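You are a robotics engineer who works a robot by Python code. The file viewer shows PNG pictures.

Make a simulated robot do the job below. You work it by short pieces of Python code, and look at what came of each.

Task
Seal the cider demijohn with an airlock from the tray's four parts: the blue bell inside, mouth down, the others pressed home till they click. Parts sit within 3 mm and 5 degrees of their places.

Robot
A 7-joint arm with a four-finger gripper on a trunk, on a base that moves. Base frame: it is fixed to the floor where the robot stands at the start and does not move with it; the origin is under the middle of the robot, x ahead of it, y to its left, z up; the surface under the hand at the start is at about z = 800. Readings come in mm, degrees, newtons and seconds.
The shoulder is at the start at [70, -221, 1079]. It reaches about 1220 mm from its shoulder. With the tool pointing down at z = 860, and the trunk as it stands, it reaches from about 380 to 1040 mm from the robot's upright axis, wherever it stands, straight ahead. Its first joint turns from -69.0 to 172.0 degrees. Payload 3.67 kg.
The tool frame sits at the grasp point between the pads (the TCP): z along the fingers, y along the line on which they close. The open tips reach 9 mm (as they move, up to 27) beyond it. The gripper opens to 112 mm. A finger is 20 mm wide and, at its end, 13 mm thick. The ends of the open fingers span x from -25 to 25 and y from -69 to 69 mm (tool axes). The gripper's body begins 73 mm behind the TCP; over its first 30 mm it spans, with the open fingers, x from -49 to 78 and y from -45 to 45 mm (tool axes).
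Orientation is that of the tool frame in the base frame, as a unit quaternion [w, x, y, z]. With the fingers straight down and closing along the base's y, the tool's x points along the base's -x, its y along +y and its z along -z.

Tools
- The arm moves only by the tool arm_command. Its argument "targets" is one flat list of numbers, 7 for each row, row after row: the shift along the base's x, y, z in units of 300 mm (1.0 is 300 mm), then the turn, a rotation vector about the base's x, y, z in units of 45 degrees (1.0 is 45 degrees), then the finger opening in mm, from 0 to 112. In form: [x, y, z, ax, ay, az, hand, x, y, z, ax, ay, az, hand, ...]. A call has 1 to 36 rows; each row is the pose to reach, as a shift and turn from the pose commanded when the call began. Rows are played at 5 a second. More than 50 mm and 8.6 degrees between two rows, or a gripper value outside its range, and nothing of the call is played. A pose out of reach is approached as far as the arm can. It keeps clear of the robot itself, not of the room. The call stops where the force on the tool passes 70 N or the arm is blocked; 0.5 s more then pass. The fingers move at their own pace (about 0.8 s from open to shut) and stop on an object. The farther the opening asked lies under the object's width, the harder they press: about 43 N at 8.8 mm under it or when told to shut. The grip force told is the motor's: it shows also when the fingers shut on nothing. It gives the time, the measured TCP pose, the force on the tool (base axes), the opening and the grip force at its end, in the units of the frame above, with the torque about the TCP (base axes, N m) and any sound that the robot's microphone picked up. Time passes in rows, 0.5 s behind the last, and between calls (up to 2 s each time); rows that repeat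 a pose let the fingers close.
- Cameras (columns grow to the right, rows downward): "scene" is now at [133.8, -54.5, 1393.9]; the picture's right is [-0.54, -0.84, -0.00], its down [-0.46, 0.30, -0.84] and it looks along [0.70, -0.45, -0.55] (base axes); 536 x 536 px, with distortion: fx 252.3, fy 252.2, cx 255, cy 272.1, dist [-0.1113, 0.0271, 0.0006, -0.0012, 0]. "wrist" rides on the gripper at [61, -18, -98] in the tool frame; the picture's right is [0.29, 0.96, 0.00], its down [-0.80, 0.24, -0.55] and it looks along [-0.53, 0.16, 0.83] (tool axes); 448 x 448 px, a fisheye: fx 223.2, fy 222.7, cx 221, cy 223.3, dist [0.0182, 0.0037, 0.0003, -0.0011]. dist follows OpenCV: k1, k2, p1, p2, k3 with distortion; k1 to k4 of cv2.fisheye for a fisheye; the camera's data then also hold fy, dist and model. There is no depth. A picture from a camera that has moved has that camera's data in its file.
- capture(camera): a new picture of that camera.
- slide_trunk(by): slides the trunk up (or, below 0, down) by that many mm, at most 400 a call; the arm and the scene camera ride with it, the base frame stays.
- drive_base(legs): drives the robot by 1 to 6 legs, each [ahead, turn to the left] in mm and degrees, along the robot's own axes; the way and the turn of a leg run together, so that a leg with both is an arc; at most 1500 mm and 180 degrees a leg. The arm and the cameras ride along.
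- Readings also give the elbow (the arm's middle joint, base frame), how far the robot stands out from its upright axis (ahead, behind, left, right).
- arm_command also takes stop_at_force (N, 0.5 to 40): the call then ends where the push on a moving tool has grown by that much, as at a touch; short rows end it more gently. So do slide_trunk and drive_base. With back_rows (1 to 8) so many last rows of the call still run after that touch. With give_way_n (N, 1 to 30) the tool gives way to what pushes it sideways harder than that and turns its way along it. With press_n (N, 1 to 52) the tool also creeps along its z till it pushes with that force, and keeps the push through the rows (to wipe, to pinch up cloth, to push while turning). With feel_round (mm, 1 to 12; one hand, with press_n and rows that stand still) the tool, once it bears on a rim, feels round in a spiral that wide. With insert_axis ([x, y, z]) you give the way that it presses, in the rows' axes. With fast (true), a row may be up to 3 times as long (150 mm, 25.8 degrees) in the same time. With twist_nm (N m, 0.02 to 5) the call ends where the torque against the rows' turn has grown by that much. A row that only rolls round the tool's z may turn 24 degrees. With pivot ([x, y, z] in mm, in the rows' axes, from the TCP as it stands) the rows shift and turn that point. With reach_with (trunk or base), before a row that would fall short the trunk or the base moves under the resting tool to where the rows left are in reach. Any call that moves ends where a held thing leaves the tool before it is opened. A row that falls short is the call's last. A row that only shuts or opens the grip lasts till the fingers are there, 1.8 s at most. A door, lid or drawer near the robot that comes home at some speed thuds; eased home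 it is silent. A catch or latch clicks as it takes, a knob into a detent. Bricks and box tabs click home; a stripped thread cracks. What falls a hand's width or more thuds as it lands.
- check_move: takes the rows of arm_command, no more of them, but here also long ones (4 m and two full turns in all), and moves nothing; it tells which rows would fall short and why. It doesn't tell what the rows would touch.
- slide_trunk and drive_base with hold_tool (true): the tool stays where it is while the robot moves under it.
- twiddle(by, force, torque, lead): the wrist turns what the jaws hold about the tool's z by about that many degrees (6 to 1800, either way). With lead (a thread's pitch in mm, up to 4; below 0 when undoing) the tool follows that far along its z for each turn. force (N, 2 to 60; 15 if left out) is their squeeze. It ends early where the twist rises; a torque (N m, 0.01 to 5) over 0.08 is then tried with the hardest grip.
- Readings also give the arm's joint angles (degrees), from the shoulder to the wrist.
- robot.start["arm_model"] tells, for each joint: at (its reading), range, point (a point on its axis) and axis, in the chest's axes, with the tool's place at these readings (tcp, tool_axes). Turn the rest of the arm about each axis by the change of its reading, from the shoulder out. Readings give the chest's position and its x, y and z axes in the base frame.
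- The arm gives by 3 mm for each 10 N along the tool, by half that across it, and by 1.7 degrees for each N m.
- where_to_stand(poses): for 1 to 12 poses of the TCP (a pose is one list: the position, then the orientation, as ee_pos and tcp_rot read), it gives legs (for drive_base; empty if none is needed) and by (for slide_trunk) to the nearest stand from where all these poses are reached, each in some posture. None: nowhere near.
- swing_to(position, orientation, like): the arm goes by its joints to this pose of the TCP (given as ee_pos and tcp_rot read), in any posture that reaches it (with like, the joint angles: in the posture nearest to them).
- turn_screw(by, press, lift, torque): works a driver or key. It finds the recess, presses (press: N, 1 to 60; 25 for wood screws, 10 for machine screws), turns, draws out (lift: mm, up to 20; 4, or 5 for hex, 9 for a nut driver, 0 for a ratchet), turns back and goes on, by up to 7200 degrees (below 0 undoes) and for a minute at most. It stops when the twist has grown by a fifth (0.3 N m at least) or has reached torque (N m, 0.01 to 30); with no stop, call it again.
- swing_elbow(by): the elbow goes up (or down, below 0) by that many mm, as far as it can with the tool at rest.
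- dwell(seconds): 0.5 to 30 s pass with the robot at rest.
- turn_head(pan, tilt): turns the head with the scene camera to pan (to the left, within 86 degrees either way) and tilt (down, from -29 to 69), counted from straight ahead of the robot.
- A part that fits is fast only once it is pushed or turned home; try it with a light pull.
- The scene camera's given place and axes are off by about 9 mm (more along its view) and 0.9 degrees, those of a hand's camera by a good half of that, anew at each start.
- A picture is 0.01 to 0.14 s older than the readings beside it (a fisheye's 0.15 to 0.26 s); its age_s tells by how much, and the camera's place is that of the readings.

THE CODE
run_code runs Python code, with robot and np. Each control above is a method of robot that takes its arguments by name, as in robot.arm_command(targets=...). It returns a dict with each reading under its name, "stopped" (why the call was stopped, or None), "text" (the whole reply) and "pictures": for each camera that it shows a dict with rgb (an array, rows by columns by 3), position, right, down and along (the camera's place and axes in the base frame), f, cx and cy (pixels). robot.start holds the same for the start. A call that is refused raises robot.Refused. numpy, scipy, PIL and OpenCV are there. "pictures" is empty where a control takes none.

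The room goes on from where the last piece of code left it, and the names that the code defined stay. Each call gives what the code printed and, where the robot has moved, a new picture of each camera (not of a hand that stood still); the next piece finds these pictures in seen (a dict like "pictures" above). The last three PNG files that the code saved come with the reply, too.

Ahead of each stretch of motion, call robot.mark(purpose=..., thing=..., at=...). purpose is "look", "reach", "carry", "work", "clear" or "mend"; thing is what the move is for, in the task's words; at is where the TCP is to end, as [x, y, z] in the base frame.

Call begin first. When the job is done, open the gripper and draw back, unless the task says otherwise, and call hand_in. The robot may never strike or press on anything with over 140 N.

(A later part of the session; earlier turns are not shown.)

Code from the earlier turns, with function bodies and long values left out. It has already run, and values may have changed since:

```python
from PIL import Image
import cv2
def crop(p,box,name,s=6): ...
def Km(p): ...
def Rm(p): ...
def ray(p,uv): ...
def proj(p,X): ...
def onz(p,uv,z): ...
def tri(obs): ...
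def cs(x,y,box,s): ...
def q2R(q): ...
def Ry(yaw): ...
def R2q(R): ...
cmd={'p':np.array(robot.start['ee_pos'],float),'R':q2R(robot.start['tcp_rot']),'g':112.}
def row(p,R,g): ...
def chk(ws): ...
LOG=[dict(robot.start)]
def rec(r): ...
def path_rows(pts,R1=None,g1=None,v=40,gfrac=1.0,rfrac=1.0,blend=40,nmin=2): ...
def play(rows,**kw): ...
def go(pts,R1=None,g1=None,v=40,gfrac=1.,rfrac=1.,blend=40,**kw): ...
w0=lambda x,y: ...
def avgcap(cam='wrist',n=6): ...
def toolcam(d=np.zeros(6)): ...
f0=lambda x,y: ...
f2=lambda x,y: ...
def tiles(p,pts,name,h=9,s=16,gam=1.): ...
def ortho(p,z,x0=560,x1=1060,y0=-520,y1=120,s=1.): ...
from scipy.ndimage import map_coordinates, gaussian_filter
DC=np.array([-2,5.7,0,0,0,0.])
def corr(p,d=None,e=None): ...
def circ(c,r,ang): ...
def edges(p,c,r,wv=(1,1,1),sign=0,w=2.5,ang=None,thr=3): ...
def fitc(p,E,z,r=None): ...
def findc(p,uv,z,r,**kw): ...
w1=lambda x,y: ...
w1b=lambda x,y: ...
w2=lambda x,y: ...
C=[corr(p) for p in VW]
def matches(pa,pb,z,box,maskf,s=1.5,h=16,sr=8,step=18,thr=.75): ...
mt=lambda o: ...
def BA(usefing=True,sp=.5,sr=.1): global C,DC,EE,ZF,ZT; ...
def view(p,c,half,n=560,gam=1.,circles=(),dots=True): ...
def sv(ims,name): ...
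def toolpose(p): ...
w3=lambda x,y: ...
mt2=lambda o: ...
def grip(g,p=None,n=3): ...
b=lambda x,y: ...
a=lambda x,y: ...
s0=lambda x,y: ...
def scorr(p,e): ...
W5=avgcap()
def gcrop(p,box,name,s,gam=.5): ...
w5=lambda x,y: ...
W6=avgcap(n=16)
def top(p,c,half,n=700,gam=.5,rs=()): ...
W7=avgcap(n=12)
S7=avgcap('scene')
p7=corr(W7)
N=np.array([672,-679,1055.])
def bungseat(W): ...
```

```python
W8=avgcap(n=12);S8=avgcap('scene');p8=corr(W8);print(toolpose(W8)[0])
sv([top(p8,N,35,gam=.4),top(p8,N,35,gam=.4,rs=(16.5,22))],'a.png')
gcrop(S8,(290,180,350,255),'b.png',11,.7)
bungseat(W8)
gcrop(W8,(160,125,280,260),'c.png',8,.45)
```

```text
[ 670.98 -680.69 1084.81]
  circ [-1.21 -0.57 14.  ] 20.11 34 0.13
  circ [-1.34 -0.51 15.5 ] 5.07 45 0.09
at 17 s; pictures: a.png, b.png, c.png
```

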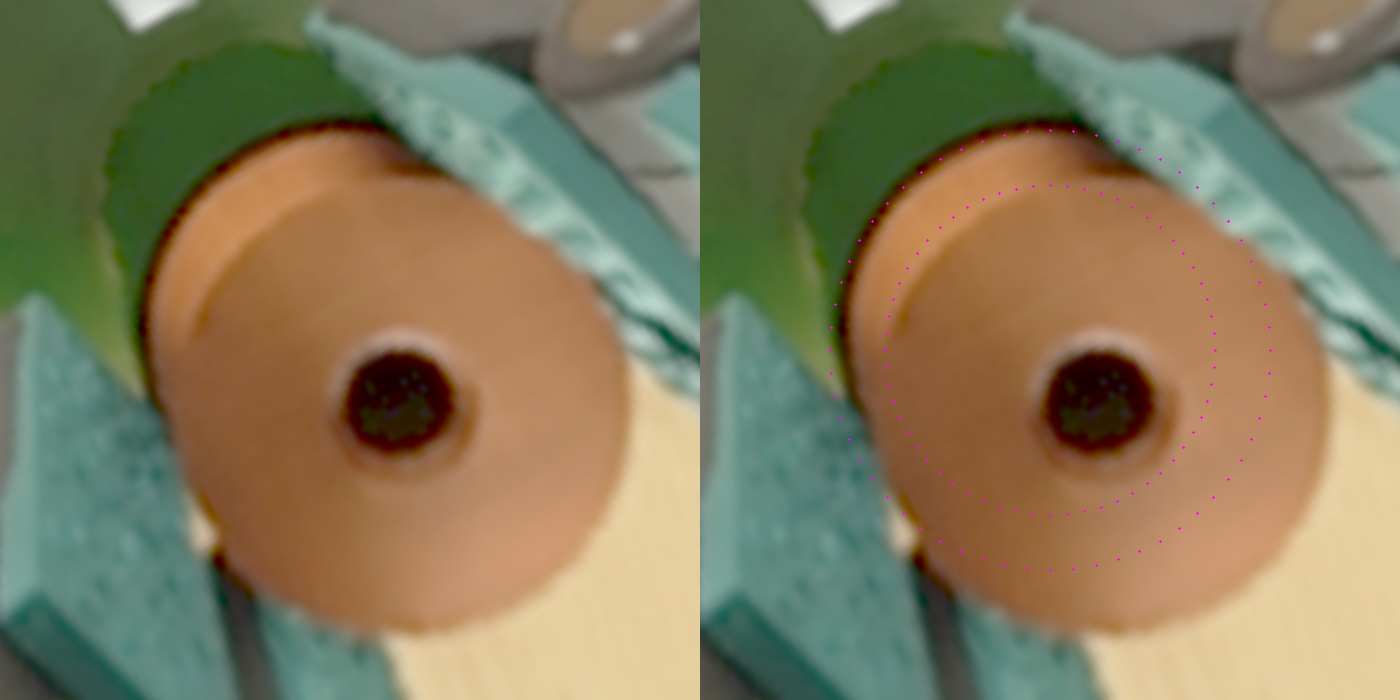

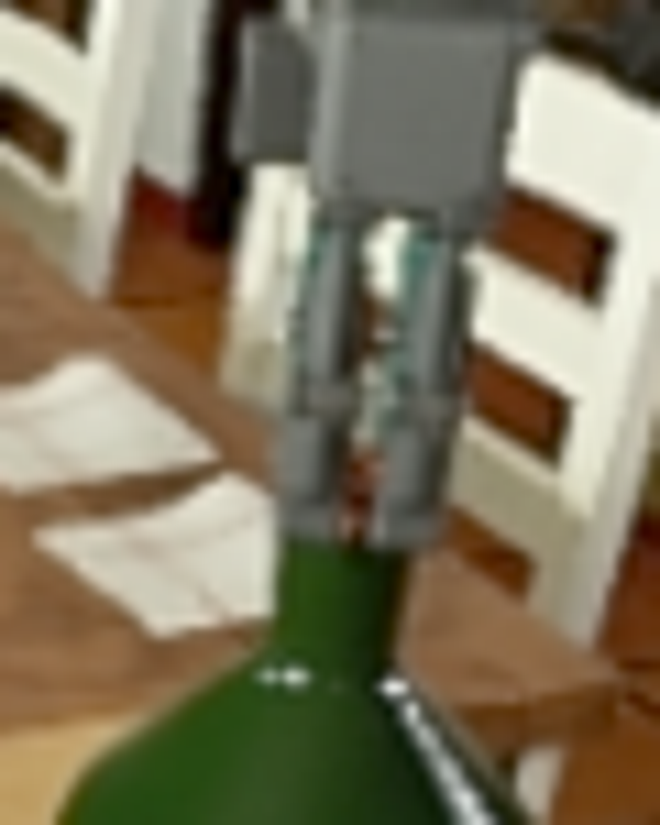

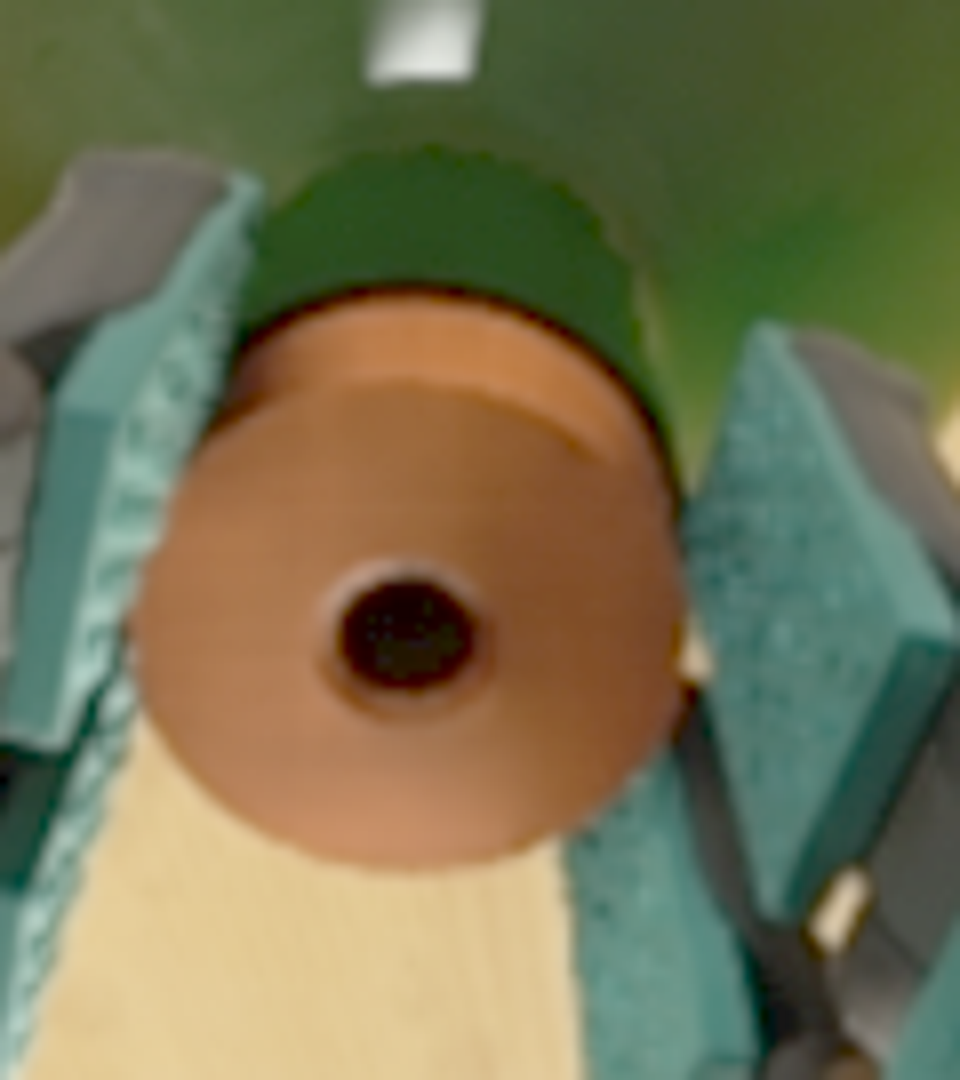

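```python
robot.mark(purpose='work',thing='orange bung',at=[670.5,-679.8,1081])
r=play([(cmd['p'],cmd['R'],24)]*6,press_n=45)
```

```text
cmd reset to measured
9 t: 18.3
ee_pos: [669.6, -679.9, 1082.4]
tcp_rot: [0.001, -0.381, 0.925, -0.008]
wrist_force: [-0.6, -5.6, 43.9]
mean force: [-0.46, -4.97, 40.83]
torque: [-0.05, -0.06, -0.16]
opening: 37.6
grip_force: 42.8
joint angles: [155.5, 24.2, -27.0, 84.9, -9.8, -61.8, -75.0]
elbow: [291.5, -452.3, 1491.2]
joints allow a turn about the tool's z of: [300.0, -130.0]
trunk travel left (down, up): [-528.0, 312.0]
robot x, y, heading: [-2.0, -0.8, -0.1]
stands out: [734.0, 280.0, 300.0, 758.0]
chest position: [-1.1, 1.0, 1080.0]
chest axes: [[1.0, -0.0001, 0.0026], [0.0001, 1.0, -0.0018], [-0.0026, 0.0018, 1.0]]
head pan, tilt: [-32.9, 33.2]
at 18 s; pictures: scene, wrist
```

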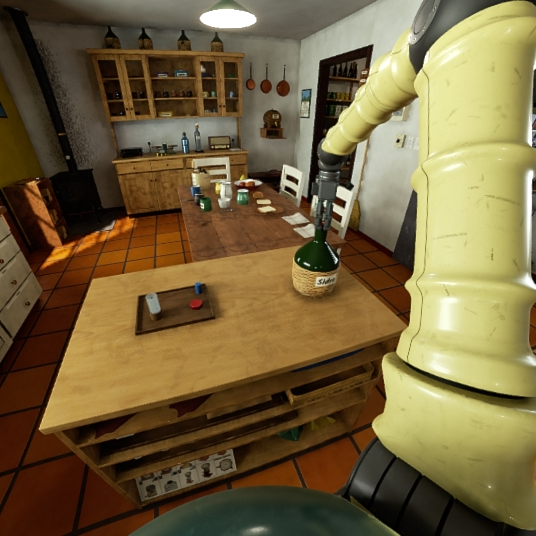

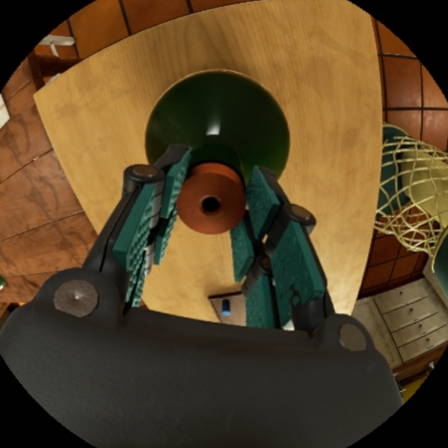

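```python
print([list(L.keys()) for L in LOG[7:10]])
W9=avgcap(n=12);bungseat(W9);print(toolpose(W9)[0])
def tview(W,c,half,n=750,gam=.5,circles=()):
    tc=toolcam(DC);tc['rgb']=W['rgb'];return view(tc,c,half,n,gam,circles)
cl=[((-1.1,-.5,14),20.1),((-1.1,-.5,27),20.1),((-1.1,-.5,52),16)]
sv([tview(W5,(0,0,25),32),tview(W5,(0,0,25),32,circles=cl)],'a.png')
sv([tview(W9,(0,0,25),32),tview(W9,(0,0,25),32,circles=cl[:2]+[((-1.1,-.5,27),21.8)])],'b.png')
tc=toolcam(DC);tc['rgb']=W9['rgb']
E=edges(tc,(-1.1,-.5,27),20.1,wv=(1,1,1),sign=-1,w=3,ang=np.arange(-60,40,5))
for z in(24,25,26,27,28,29,30):print(z,fitc(tc,E,z,20.1))
w8=lambda x,y:cs(x,y,(160,135),7)
for z in (25,26,27,28):print(z,onz(tc,w8(224,96),z),onz(tc,w8(668,217),z))
```

```text
[['stopped', 'text', 't', 'ee_pos', 'tcp_rot', 'wrist_force', 'torque', 'opening', 'grip_force', 'joint angles', 'elbow', "joints allow a turn about the tool's z of", 'trunk travel left (down, up)', 'robot x, y, heading', 'stands out', 'chest position', 'chest axes', 'head pan, tilt', 'stopped in row 10', 'pictures'], ['stopped', 'text', 't', 'ee_pos', 'tcp_rot', 'wrist_force', 'mean force', 'torque', 'opening', 'grip_force', 'joint angles', 'elbow', "joints allow a turn about the tool's z of", 'trunk travel left (down, up)', 'robot x, y, heading', 'stands out', 'chest position', 'chest axes', 'head pan, tilt', 'pictures'], ['stopped', 'text', 't', 'ee_pos', 'tcp_rot', 'wrist_force', 'mean force', 'torque', 'opening', 'grip_force', 'joint angles', 'elbow', "joints allow a turn about the tool's z of", 'trunk travel left (down, up)', 'robot x, y, heading', 'stands out', 'chest position', 'chest axes', 'head pan, tilt', 'pictures']]
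  circ [-1.37 -0.57 14.  ] 20.13 34 0.12
  circ [-1.49 -0.54 15.5 ] 5.08 45 0.09
[ 671.34 -679.95 1083.35]
24 (array([ 0.64, -0.84, 19.04]), np.float64(0.15453421015855975))
25 (array([ 0.33, -0.77, 19.2 ]), np.float64(0.14198735405995866))
26 (array([ 0.03, -0.7 , 19.35]), np.float64(0.13028595990825706))
27 (array([-0.28, -0.63, 19.51]), np.float64(0.11984540946120364))
28 (array([-0.59, -0.56, 19.67]), np.float64(0.11121178182686538))
29 (array([-0.89, -0.49, 19.83]), np.float64(0.10505170271014332))
30 (array([-1.19, -0.42, 19.99]), np.float64(0.10205356443427611))
25 [ 25.06 -18.77  25.  ] [25.27 18.41 25.  ]
26 [ 24.77 -18.83  26.  ] [24.99 18.66 26.  ]
27 [ 24.49 -18.88  27.  ] [24.71 18.91 27.  ]
28 [ 24.21 -18.94  28.  ] [24.42 19.16 28.  ]
at 18 s; pictures: a.png, b.png
```

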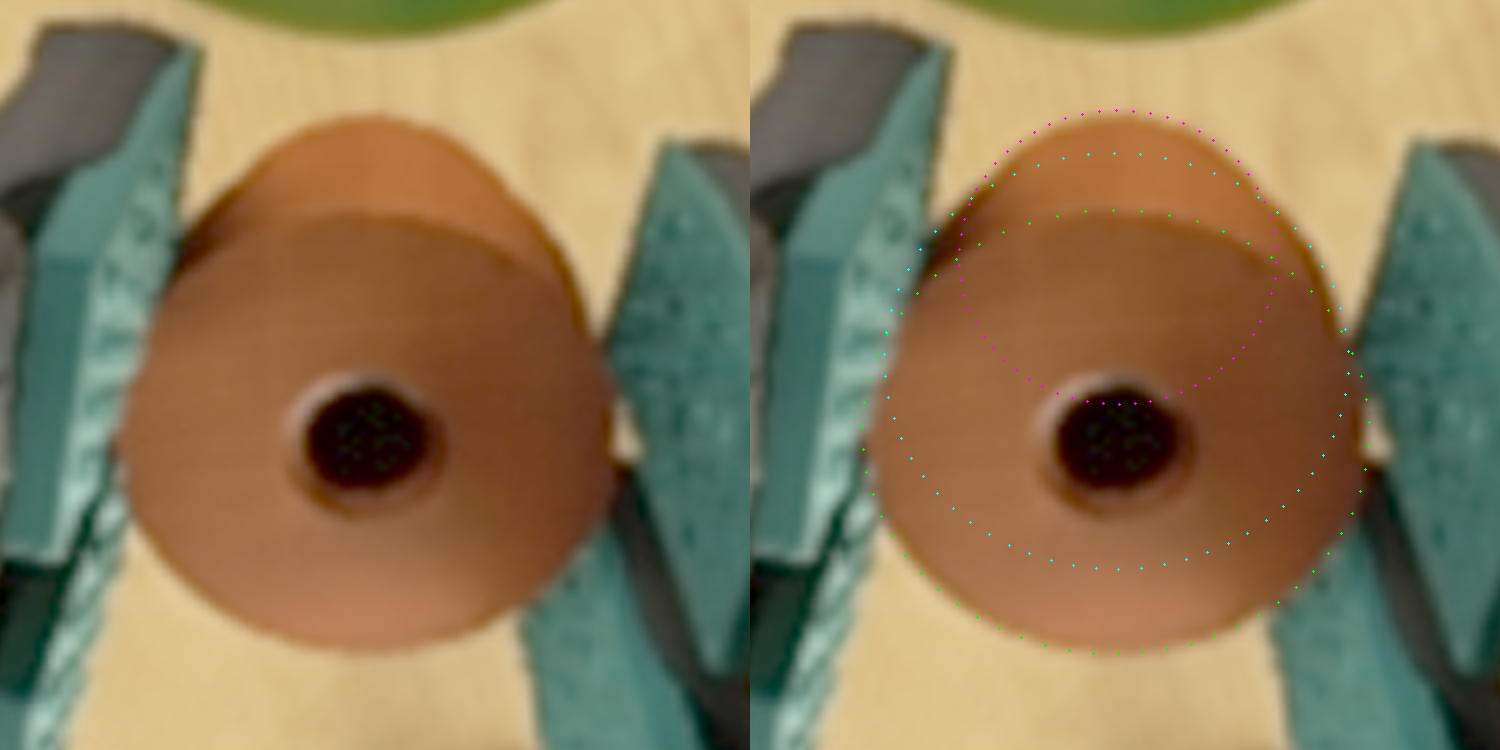

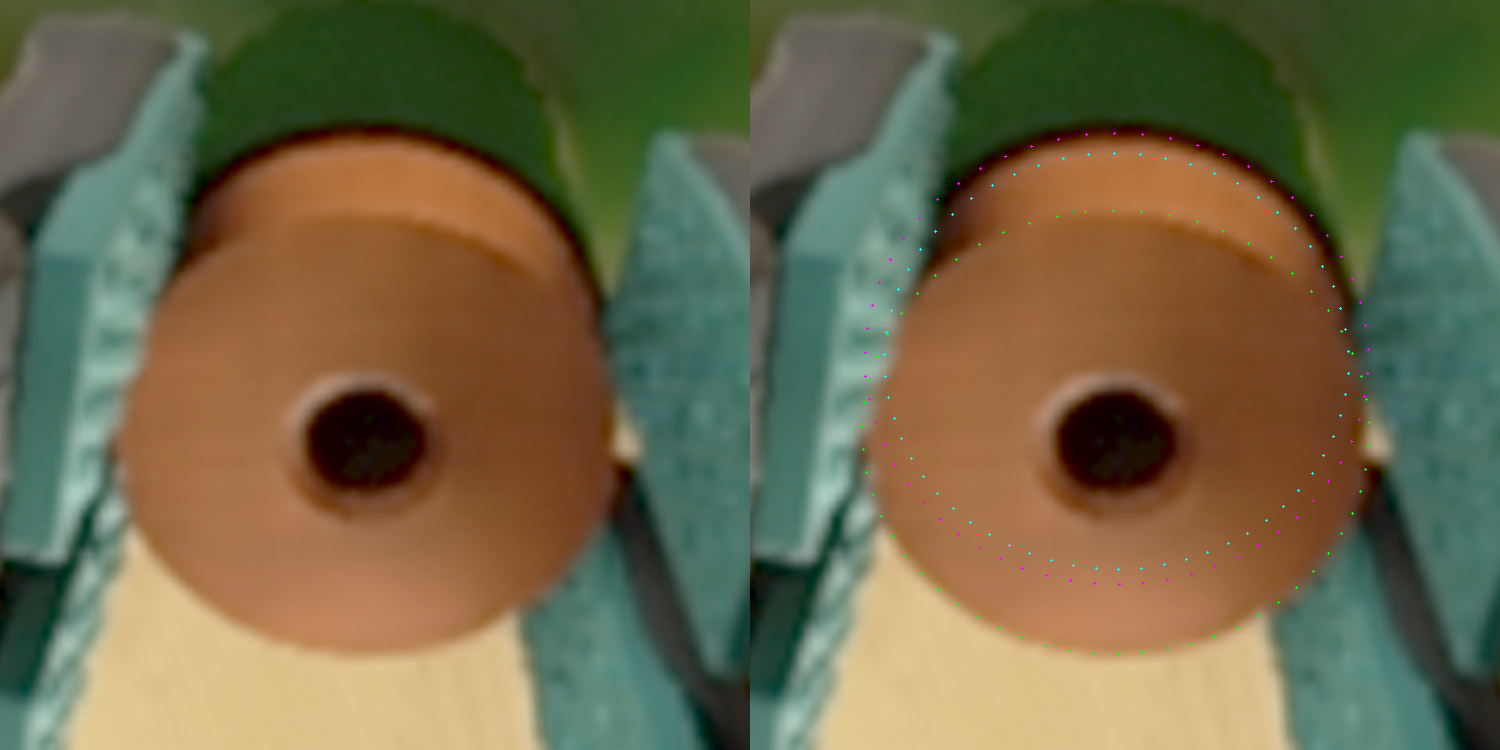

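```python
def avgcap(cam='wrist',n=6):
    rs=[robot.capture(camera=cam) for _ in range(n)]
    for q in rs:
        if q['text'].strip()!='taken': print('CAP:',q['text'])
    ps=[q['pictures'][cam] for q in rs]
    p=dict(ps[-1]);p['rgb']=np.clip(np.mean([q['rgb'] for q in ps],0)+.5,0,255).astype(np.uint8);return p
cmd['p']=np.array([670.5,-679.8,1069.5])
robot.mark(purpose='work',thing='orange bung',at=[670.5,-679.5,1081])
p0=cmd['p'].copy();d=np.array([0.1,1.0,-5.])
r=play([(p0+d*u,cmd['R'],24) for u in(.35,.7,1,1,1,1)])
```

```text
10 t: 19.6
ee_pos: [671.0, -680.0, 1082.8]
tcp_rot: [0.001, -0.382, 0.924, -0.007]
wrist_force: [-2.1, -8.6, 52.9]
mean force: [-1.81, -8.61, 52.92]
torque: [0.01, 0.07, -0.12]
opening: 37.6
grip_force: 42.7
joint angles: [155.4, 24.3, -27.0, 84.9, -9.8, -61.8, -75.1]
elbow: [294.6, -451.0, 1491.8]
joints allow a turn about the tool's z of: [300.0, -130.0]
trunk travel left (down, up): [-528.0, 312.0]
robot x, y, heading: [-2.0, -0.8, -0.1]
stands out: [734.0, 280.0, 300.0, 758.0]
chest position: [-1.5, 1.1, 1080.0]
chest axes: [[1.0, -0.0002, 0.0031], [0.0002, 1.0, -0.002], [-0.003, 0.002, 1.0]]
head pan, tilt: [-32.9, 33.2]
at 20 s; pictures: scene, wrist
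```

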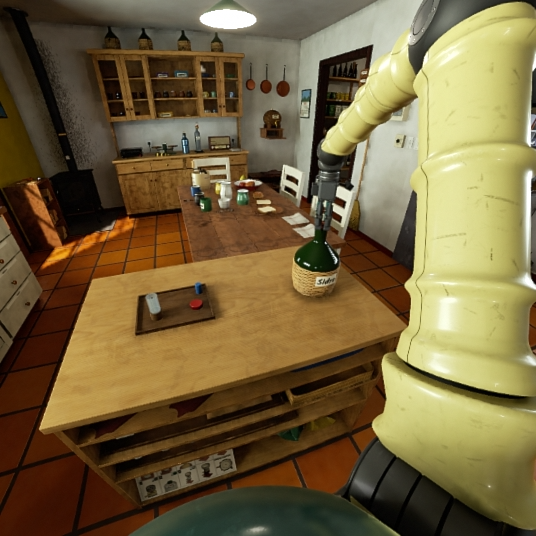

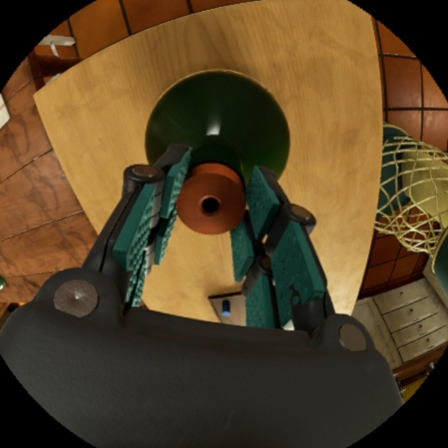

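```python
W10=avgcap();bungseat(W10)
robot.mark(purpose='work',thing='orange bung',at=[670.5,-680,1084])
p0=cmd['p'].copy();d=np.array([-0.1,-1.3,19.])
r=play([(p0+d*u,cmd['R'],24) for u in(.25,.55,.85,1,1,1,1)])
```

```text
circ [-1.66 -0.66 14.  ] 20.21 33 0.13
  circ [-1.87 -0.55 15.5 ] 5.1 45 0.08
11 t: 21.1
ee_pos: [671.2, -680.2, 1082.8]
tcp_rot: [0.0, -0.383, 0.924, -0.005]
wrist_force: [-2.9, 2.7, 14.6]
mean force: [-3.58, 1.48, 14.96]
torque: [-0.13, -0.15, 0.02]
opening: 37.6
grip_force: 43.3
joint angles: [155.7, 24.2, -27.0, 85.0, -9.9, -62.1, -75.1]
elbow: [291.4, -450.3, 1491.6]
joints allow a turn about the tool's z of: [300.0, -130.0]
trunk travel left (down, up): [-528.0, 312.0]
robot x, y, heading: [-2.0, -0.8, -0.1]
stands out: [735.0, 280.0, 300.0, 759.0]
chest position: [-0.3, -0.2, 1079.5]
chest axes: [[1.0, 0.0001, 0.001], [-0.0001, 1.0, -0.0005], [-0.001, 0.0005, 1.0]]
head pan, tilt: [-32.9, 33.2]
at 21 s; pictures: scene, wrist
```

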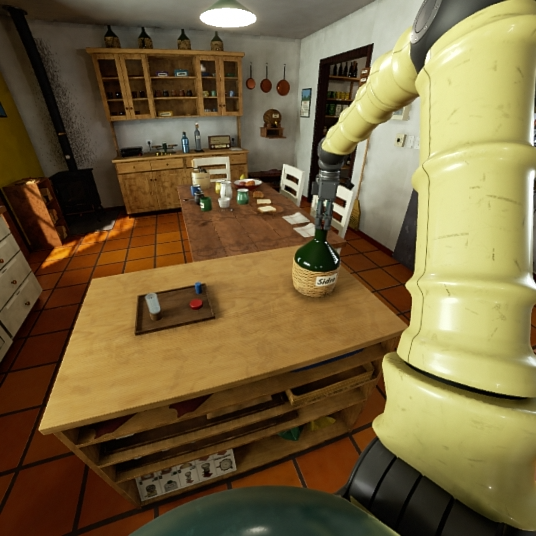

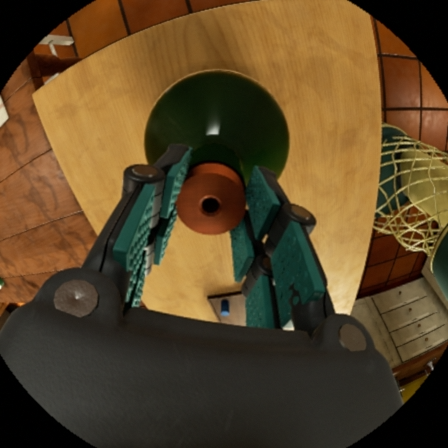

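```python
cmd['p']=np.array([670.5,-680.1,1075.5])
p0=cmd['p'].copy();d=np.array([-0.4,0.4,12.5])
r=play([(p0+d*u,cmd['R'],24) for u in(.35,.7,.9,1,1,1,1)])
```

```text
12 t: 22.6
ee_pos: [670.1, -681.0, 1084.8]
tcp_rot: [0.0, -0.383, 0.924, 0.0]
wrist_force: [2.5, 0.9, -2.3]
mean force: [1.73, 0.58, -1.1]
torque: [0.03, -0.1, -0.02]
opening: 37.6
grip_force: 42.5
joint angles: [156.0, 24.2, -27.0, 84.7, -9.8, -63.1, -75.2]
elbow: [290.0, -449.3, 1491.8]
joints allow a turn about the tool's z of: [300.0, -130.0]
trunk travel left (down, up): [-528.0, 312.0]
robot x, y, heading: [-2.0, -0.8, -0.1]
stands out: [736.0, 280.0, 300.0, 761.0]
chest position: [0.5, -0.1, 1079.6]
chest axes: [[1.0, 0.0001, -0.0005], [-0.0001, 1.0, 0.0007], [0.0005, -0.0007, 1.0]]
head pan, tilt: [-32.9, 33.2]
at 23 s; pictures: scene, wrist
```

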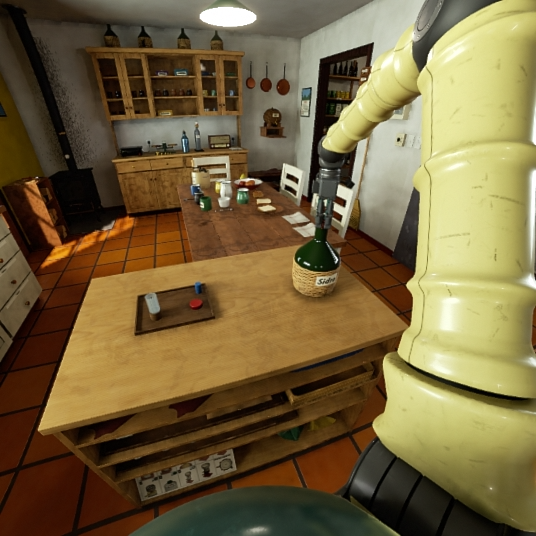

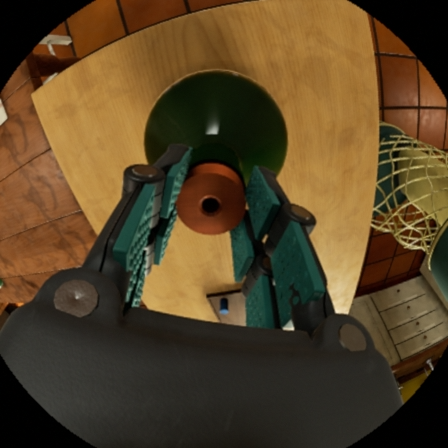

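```python
W12=avgcap(n=12);bungseat(W12);print(toolpose(W12)[0],toolpose(W10)[0])
sv([tview(W,(8,0,25),26,n=560,gam=.4) for W in (W8,W10,W12)],'a.png')
for W in (W7,W8,W9,W10,W12):
    tc=toolcam(DC);tc['rgb']=W['rgb']
    findc(tc,proj(tc,[0,0,150 if W is not W7 else 168]),150,82.5 if W is not W7 else 77,wv=(1,1,0),sign=1,w=5,ang=np.r_[-120:90:4])
```

```text
circ [-1.66 -0.62 14.  ] 20.21 34 0.21
  circ [-1.89 -0.51 15.5 ] 5.09 45 0.08
[ 669.66 -680.08 1086.33] [ 671.41 -679.85 1083.02]
  circ [  3.65  -1.65 150.  ] 77.32 53 0.41
  circ [ -0.35   0.18 150.  ] 82.73 53 0.43
  circ [ -0.08   0.95 150.  ] 82.81 53 0.44
  circ [ -0.18   1.08 150.  ] 82.94 53 0.44
  circ [  0.33  -1.13 150.  ] 81.85 53 0.53
at 23 s; pictures: a.png
```

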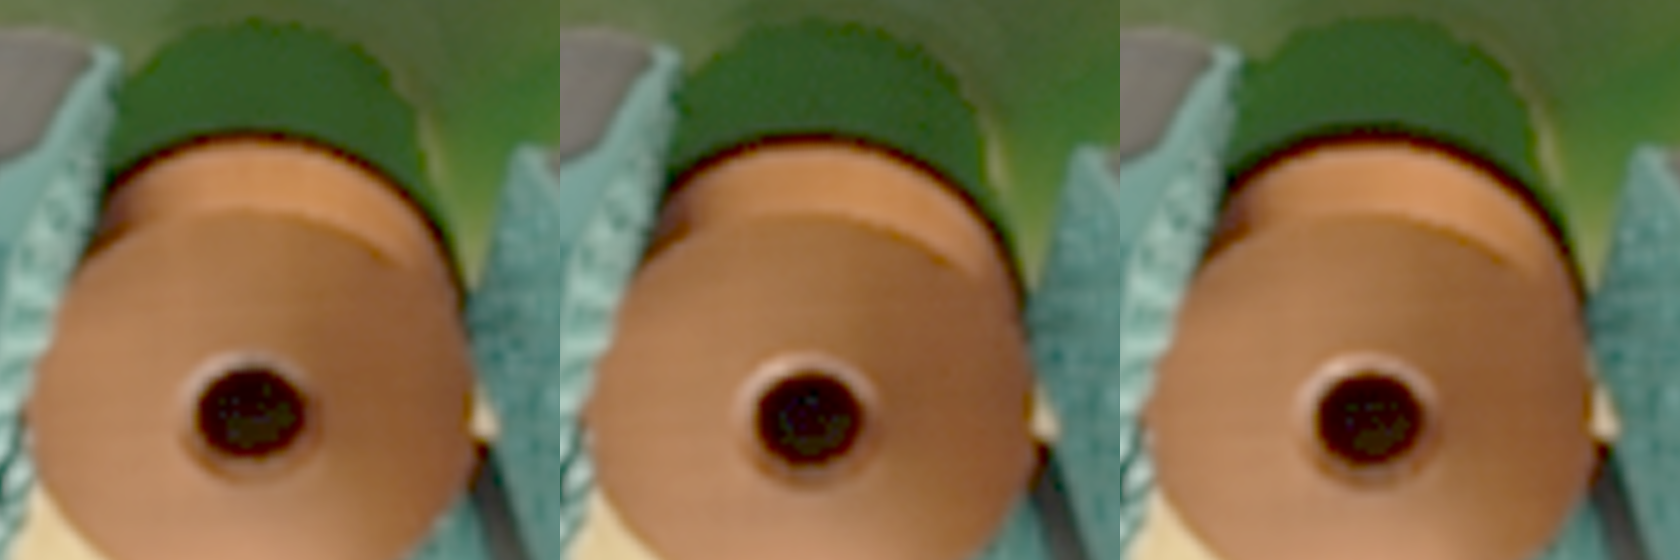

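```python
cmd['p']=np.array([670.1,-680.2,1086.3])
robot.mark(purpose='mend',thing='orange bung',at=[670.6,-680,1113])
r=go([[670.6,-680.0,1090],[670.6,-680.0,1113]],v=5,blend=2,stop_at_force=8)
```

```text
13 t: 24.4
ee_pos: [670.9, -680.5, 1111.0]
tcp_rot: [-0.003, -0.383, 0.924, -0.001]
wrist_force: [-0.1, 0.4, -0.6]
torque: [0.0, 0.0, -0.02]
opening: 37.6
grip_force: 42.4
joint angles: [157.0, 23.6, -27.0, 83.2, -9.8, -65.7, -75.2]
elbow: [285.9, -445.4, 1499.0]
joints allow a turn about the tool's z of: [300.0, -130.0]
trunk travel left (down, up): [-528.0, 312.0]
robot x, y, heading: [-2.0, -0.8, -0.1]
stands out: [736.0, 280.0, 300.0, 760.0]
chest position: [0.3, -0.1, 1079.6]
chest axes: [[1.0, 0.0, -0.0003], [0.0, 1.0, 0.0007], [0.0003, -0.0007, 1.0]]
head pan, tilt: [-32.9, 33.2]
at 24 s; pictures: scene, wrist
```

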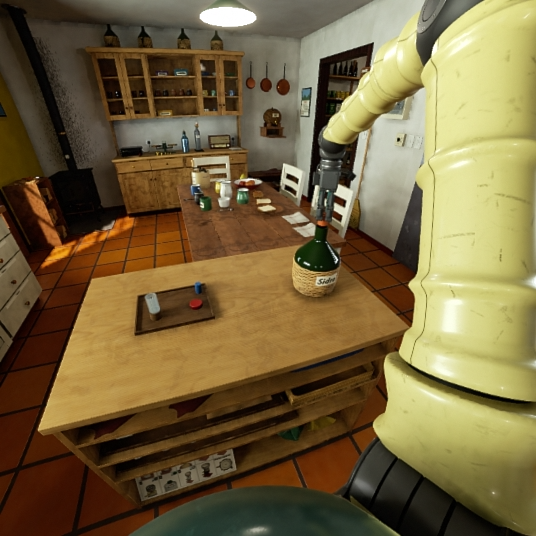

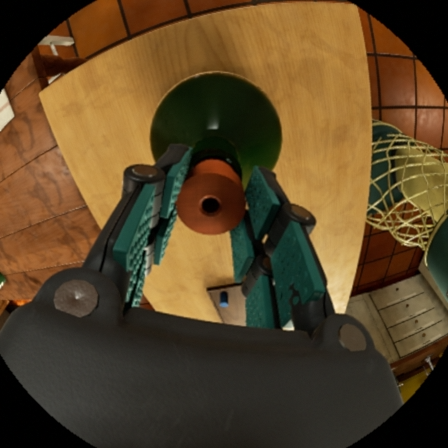

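```python
W13=avgcap();bungseat(W13);print(toolpose(W13)[0])
cmd['p']=np.array([670.6,-680.0,1112.])
robot.mark(purpose='mend',thing='orange bung',at=[670.6,-680,1083])
r=go([[670.6,-680.0,1074]],v=3.5,stop_at_force=14)
```

```text
circ [-1.66 -0.6  14.  ] 20.24 34 0.23
  circ [-1.89 -0.51 15.5 ] 5.1 45 0.08
[ 671.41 -680.15 1113.21]
cmd reset to measured
14 t: 27.7
ee_pos: [670.6, -681.8, 1081.7]
tcp_rot: [-0.001, -0.382, 0.924, -0.004]
wrist_force: [-0.6, 1.2, 2.5]
torque: [-0.03, -0.05, -0.06]
opening: 37.6
grip_force: 42.9
joint angles: [155.9, 24.3, -26.8, 84.9, -10.2, -62.5, -74.9]
elbow: [289.7, -450.8, 1491.9]
joints allow a turn about the tool's z of: [300.0, -130.0]
trunk travel left (down, up): [-528.0, 312.0]
robot x, y, heading: [-2.0, -0.8, -0.1]
stands out: [736.0, 280.0, 300.0, 760.0]
chest position: [-0.0, 0.2, 1079.5]
chest axes: [[1.0, 0.0, 0.0], [0.0, 1.0, 0.0004], [0.0, -0.0004, 1.0]]
head pan, tilt: [-32.9, 33.2]
stopped in row 13: the force on the tool changed by as much as was asked; the commanded pose now lies on the row's line, as far along as the tool got
at 28 s; pictures: scene, wrist
```

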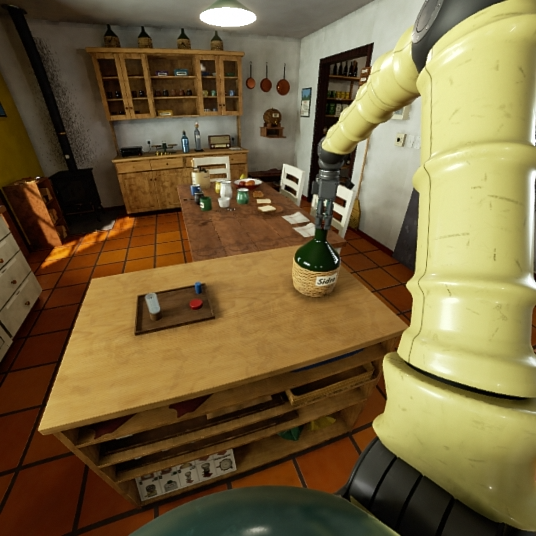

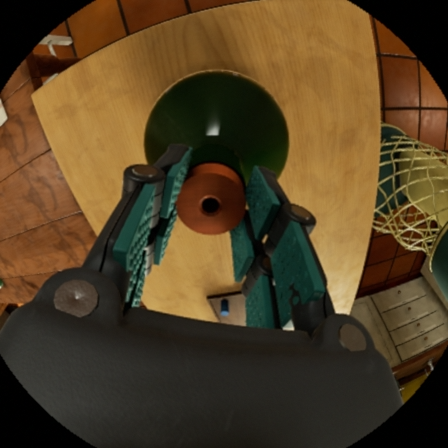

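```python
W14=avgcap()
cmd['p']=np.array([670.6,-680.0,1081.5])
robot.mark(purpose='work',thing='orange bung',at=[670.6,-680,1081])
r=play([(cmd['p'],cmd['R'],24)]*8,press_n=35)
W15=avgcap()
for W in (W10,W14,W15):
    tc=toolcam(DC);tc['rgb']=W['rgb'];print(toolpose(W)[0])
    findc(tc,proj(tc,[0,0,150]),150,82.5,wv=(1,1,0),sign=1,w=5,ang=np.r_[-120:90:4]);bungseat(W)
```

```text
cmd reset to measured
15 t: 29.4
ee_pos: [670.3, -681.5, 1081.5]
tcp_rot: [0.0, -0.383, 0.924, -0.007]
wrist_force: [-1.3, -6.1, 34.6]
mean force: [0.41, -4.95, 27.45]
torque: [0.04, 0.03, 0.0]
opening: 37.6
grip_force: 42.5
joint angles: [155.7, 24.4, -26.7, 84.9, -10.3, -61.9, -74.9]
elbow: [290.7, -452.4, 1492.1]
joints allow a turn about the tool's z of: [300.0, -130.0]
trunk travel left (down, up): [-528.0, 312.0]
robot x, y, heading: [-2.0, -0.8, -0.1]
stands out: [735.0, 280.0, 300.0, 759.0]
chest position: [-2.2, 0.5, 1079.1]
chest axes: [[1.0, -0.0002, 0.0019], [0.0002, 1.0, -0.0011], [-0.0019, 0.0011, 1.0]]
head pan, tilt: [-32.9, 33.2]
[ 671.41 -679.85 1083.02]
  circ [ -0.18   1.08 150.  ] 82.94 53 0.44
  circ [-1.66 -0.66 14.  ] 20.21 33 0.13
  circ [-1.87 -0.55 15.5 ] 5.1 45 0.08
[ 671.2  -680.14 1084.15]
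  circ [ -0.6    0.01 150.  ] 82.87 53 0.52
  circ [-1.65 -0.64 14.  ] 20.23 34 0.19
  circ [-1.87 -0.51 15.5 ] 5.09 45 0.09
[ 670.28 -681.13 1083.53]
  circ [ -0.53   1.19 150.  ] 82.95 53 0.43
  circ [-1.69 -0.68 14.  ] 20.21 34 0.18
  circ [-1.89 -0.52 15.5 ] 5.09 45 0.09
at 29 s; pictures: scene, wrist
```

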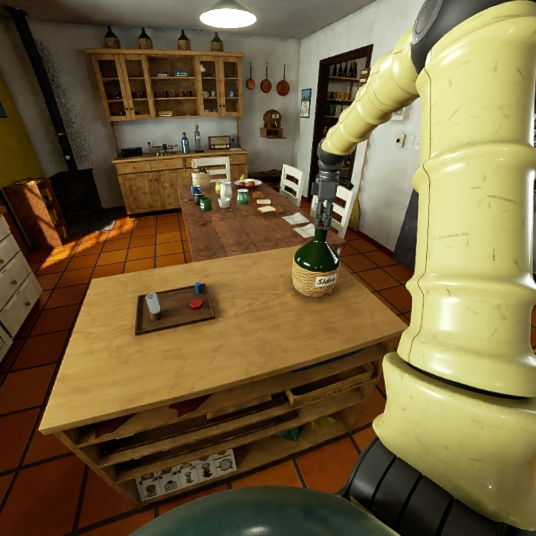

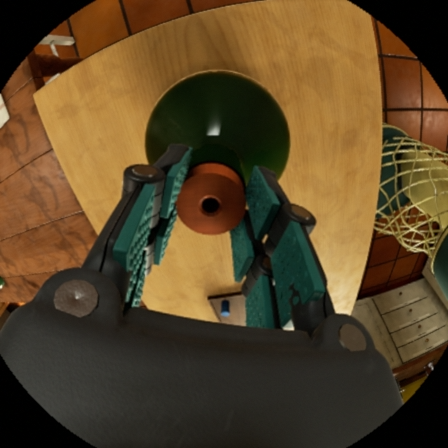

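```python
def depth(W):
    tc=toolcam(DC);tc['rgb']=W['rgb']
    E=findc(tc,proj(tc,[0,0,150]),150,82.5,wv=(1,1,0),sign=1,w=5,ang=np.r_[-120:90:4]);print('rise',246*(82.9/fitc(tc,E,150)[0][2]-1))
cmd['p']=np.array([670.6,-680.0,1065.5])
robot.mark(purpose='work',thing='orange bung',at=[670.6,-680,1083])
p0=cmd['p'].copy();d=np.array([0,0,19.5])
r=play([(p0+d*u,cmd['R'],24) for u in(.25,.55,.8,.93,1,1,1,1)])
depth(avgcap())
```

```text
16 t: 31.1
ee_pos: [669.1, -681.0, 1083.9]
tcp_rot: [0.001, -0.383, 0.924, 0.001]
wrist_force: [-0.2, 1.1, -1.6]
mean force: [-0.48, 0.96, -0.94]
torque: [0.02, 0.03, 0.01]
opening: 37.6
grip_force: 42.7
joint angles: [156.1, 24.7, -26.7, 84.7, -10.1, -63.0, -75.0]
elbow: [287.9, -453.4, 1492.2]
joints allow a turn about the tool's z of: [300.0, -130.0]
trunk travel left (down, up): [-528.0, 312.0]
robot x, y, heading: [-2.0, -0.8, -0.1]
stands out: [736.0, 280.0, 300.0, 762.0]
chest position: [0.3, -0.3, 1078.4]
chest axes: [[1.0, 0.0, -0.0002], [0.0, 1.0, 0.0006], [0.0002, -0.0006, 1.0]]
head pan, tilt: [-32.9, 33.2]
  circ [  0.53  -0.93 150.  ] 82.44 53 0.42
rise 1.3651381769317408
at 31 s; pictures: scene, wrist
```

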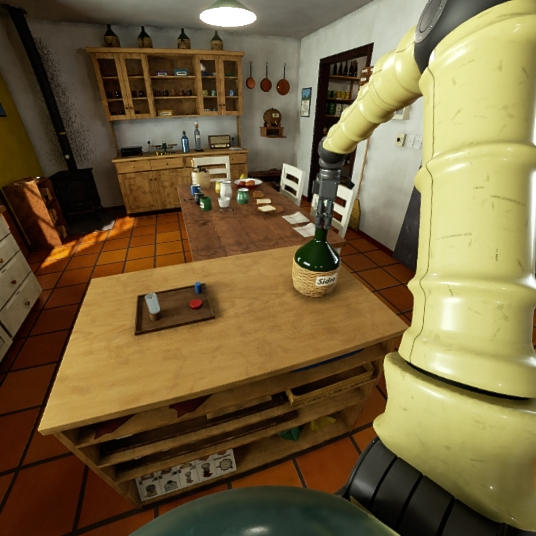

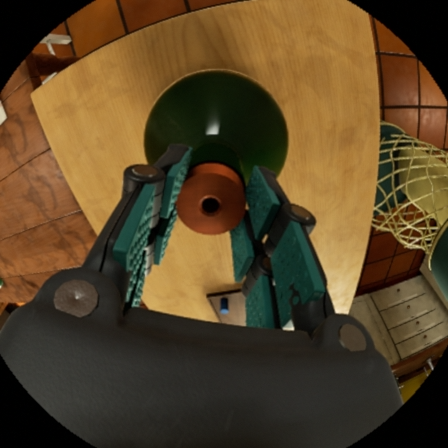

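```python
W16=avgcap(n=12)
def prof(W,z,c=(-1.25,-.5),ang=np.arange(-45,25,1.),rs=np.arange(14,27,.1)):
    tc=toolcam(DC);out=[]
    for r_ in rs:
        u=proj(tc,circ((c[0],c[1],z),r_,np.radians(ang)))
        out.append([map_coordinates(W['rgb'][...,k].astype(float),[u[:,1],u[:,0]],order=1).mean() for k in range(3)])
    return rs,np.array(out)
im=np.full((900,1300,3),255,np.uint8)
cols=[(255,0,0),(0,150,0),(0,0,255),(200,0,200),(0,180,180),(0,0,0)]
for k,(n,W,z) in enumerate([('W7',W7,47.2),('W8',W8,30),('W12',W12,32.6),('W14',W14,29.5),('W15',W15,29.4),('W13',W13,59)]):
    rs,o=prof(W,z)
    cv2.polylines(im,[np.c_[(rs-14)*100,880-np.clip(o[:,1],0,85)*10].astype(np.int32)],False,cols[k],2);cv2.putText(im,n,(1150,30+30*k),0,.9,cols[k],2)
for r_ in range(14,27): cv2.line(im,((r_-14)*100,0),((r_-14)*100,900),(200,200,200));cv2.putText(im,str(r_),((r_-14)*100,897),0,.6,(0,0,0))
Image.fromarray(im).save('a.png')
sv([tview(W,(4,0,z),28,n=560,gam=.33,circles=[((-1.25,-.5,z),22)]) for W,z in ((W7,47.2),(W13,59),(W14,29.5))],'b.png')
E=edges(C[4],(672,-679,1054),22,wv=(0,1,0),w=1.5,thr=1.5);print(fitc(C[4],E,1054),len(E))
E=edges(C[4],(672,-679,1054),16.5,wv=(0,1,0),sign=1,w=1.5,thr=1.5);print(fitc(C[4],E,1054),len(E))
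```

```text
(array([ 671.93, -679.04,   22.05]), np.float64(0.2577807265851704)) 43
(array([ 672.02, -678.87,   16.27]), np.float64(0.38419172663946294)) 43
at 31 s; pictures: a.png, b.png
```

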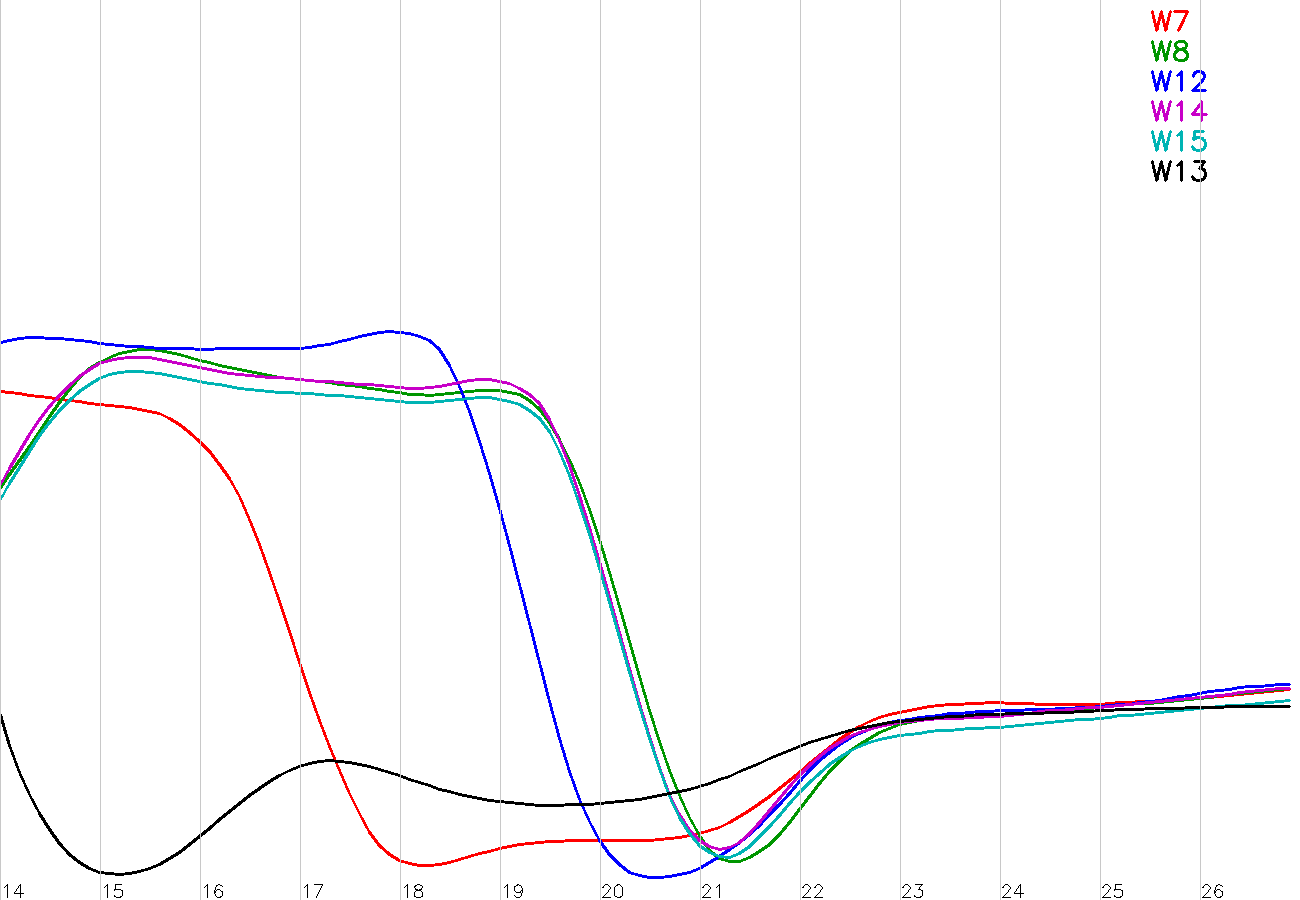

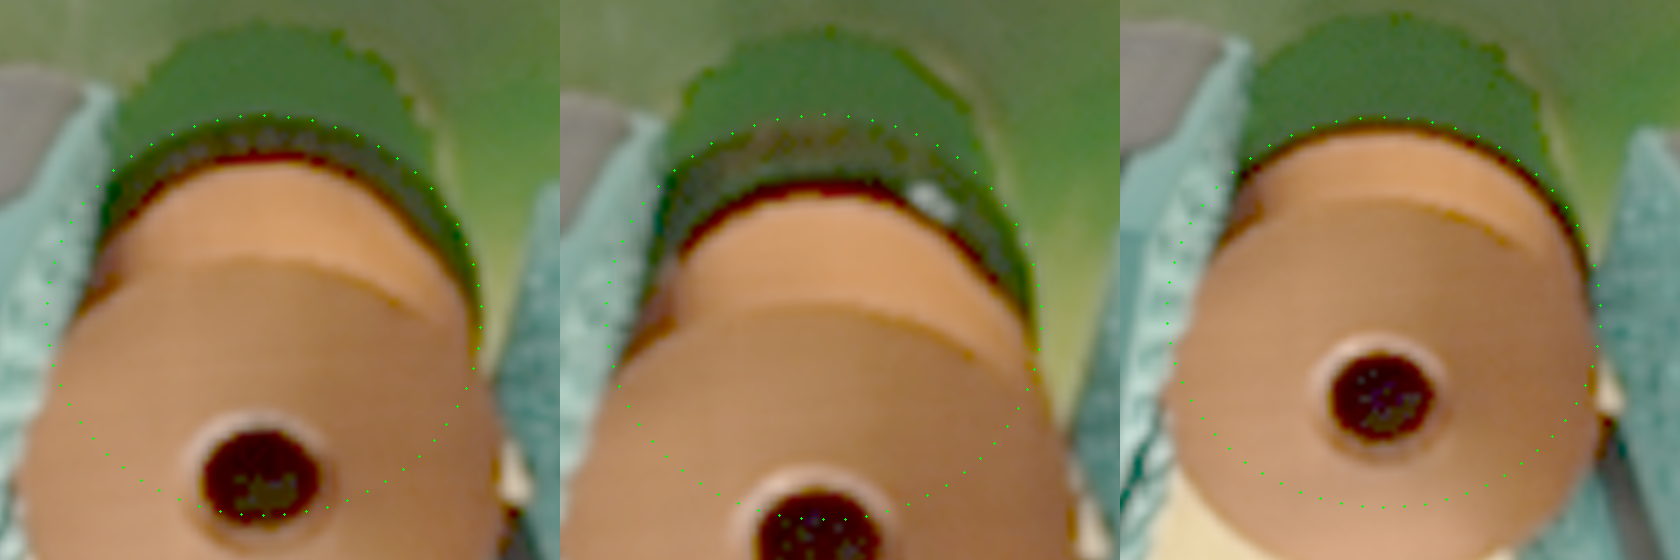

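```python
r=rec(robot.dwell(seconds=0.6));depth(avgcap())
```

```text
17 t: 31.7
ee_pos: [669.1, -681.0, 1084.0]
tcp_rot: [0.001, -0.383, 0.924, 0.001]
wrist_force: [-0.7, 2.1, -0.5]
mean force: [-0.37, 1.42, -0.82]
torque: [0.04, 0.04, 0.01]
opening: 37.6
grip_force: 43.0
joint angles: [156.1, 24.7, -26.7, 84.7, -10.1, -63.0, -75.0]
elbow: [287.9, -453.4, 1492.2]
trunk travel left (down, up): [-528.0, 312.0]
robot x, y, heading: [-2.0, -0.8, -0.1]
stands out: [736.0, 280.0, 300.0, 762.0]
chest position: [0.2, -0.3, 1078.4]
chest axes: [[1.0, 0.0, -0.0002], [0.0, 1.0, 0.0006], [0.0002, -0.0006, 1.0]]
head pan, tilt: [-32.9, 33.2]
  circ [  0.56  -0.89 150.  ] 82.41 53 0.42
rise 1.4543219707682637
at 32 s; pictures: scene, wrist
```

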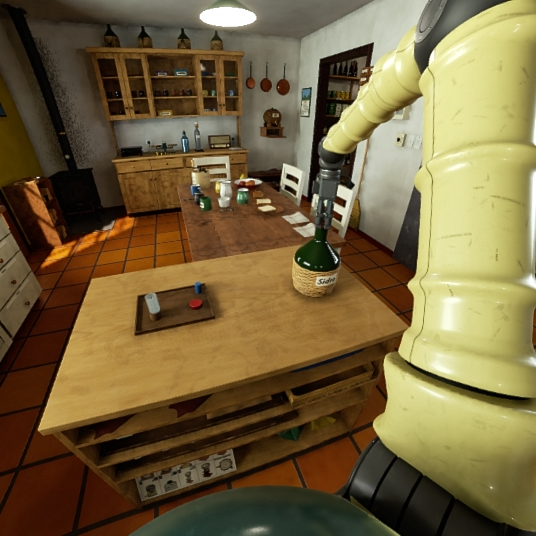

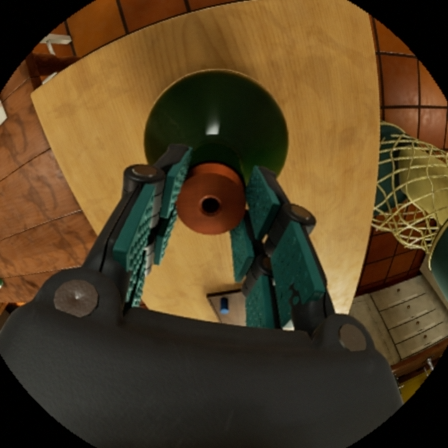

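```python
cmd['p']=np.array([670.6,-680.0,1084.0])
robot.mark(purpose='mend',thing='orange bung',at=[670.9,-679.4,1086.5])
R_=cmd['R']
r=play([(np.array([670.6,-679.8,1082.6]),R_,24),(np.array([670.6,-679.8,1082.6]),R_,46),(np.array([670.6,-679.8,1082.6]),R_,46),(np.array([670.9,-679.4,1085.5]),R_,46),(np.array([670.9,-679.4,1086.5]),R_,46),(np.array([670.9,-679.4,1086.5]),R_,46),(np.array([670.9,-679.4,1086.5]),R_,24),(np.array([670.9,-679.4,1086.5]),R_,24)])
robot.mark(purpose='work',thing='orange bung',at=[670.9,-679.4,1086])
r=play([(cmd['p'],cmd['R'],24)]*8,press_n=40)
```

```text
18 t: 33.8
ee_pos: [671.9, -680.7, 1087.4]
tcp_rot: [-0.001, -0.382, 0.924, -0.002]
wrist_force: [2.1, -1.8, 0.9]
mean force: [0.79, -2.01, 0.34]
torque: [-0.06, -0.02, 0.01]
opening: 37.6
grip_force: 42.6
joint angles: [156.2, 24.4, -26.7, 84.7, -10.2, -63.1, -74.9]
elbow: [288.9, -451.3, 1495.3]
joints allow a turn about the tool's z of: [300.0, -130.0]
trunk travel left (down, up): [-528.0, 312.0]
robot x, y, heading: [-2.0, -0.8, -0.1]
stands out: [736.0, 280.0, 300.0, 760.0]
chest position: [0.4, -0.6, 1078.4]
chest axes: [[1.0, -0.0001, -0.0003], [0.0001, 1.0, 0.0009], [0.0003, -0.0009, 1.0]]
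head pan, tilt: [-32.9, 33.2]
cmd reset to measured
19 t: 35.6
ee_pos: [671.5, -679.1, 1084.3]
tcp_rot: [0.003, -0.377, 0.926, -0.008]
wrist_force: [1.8, -6.3, 38.3]
mean force: [2.06, -5.02, 29.01]
torque: [-0.07, -0.04, -0.38]
opening: 37.1
grip_force: 42.8
joint angles: [155.9, 24.4, -26.7, 84.9, -10.2, -62.0, -74.3]
elbow: [293.5, -449.5, 1492.3]
joints allow a turn about the tool's z of: [300.0, -130.0]
trunk travel left (down, up): [-528.0, 312.0]
robot x, y, heading: [-2.0, -0.8, -0.1]
stands out: [734.0, 280.0, 300.0, 758.0]
chest position: [-1.8, 2.7, 1079.9]
chest axes: [[1.0, -0.0001, 0.0019], [0.0001, 1.0, -0.0013], [-0.0019, 0.0013, 1.0]]
head pan, tilt: [-32.9, 33.2]
at 36 s; pictures: scene, wrist
```

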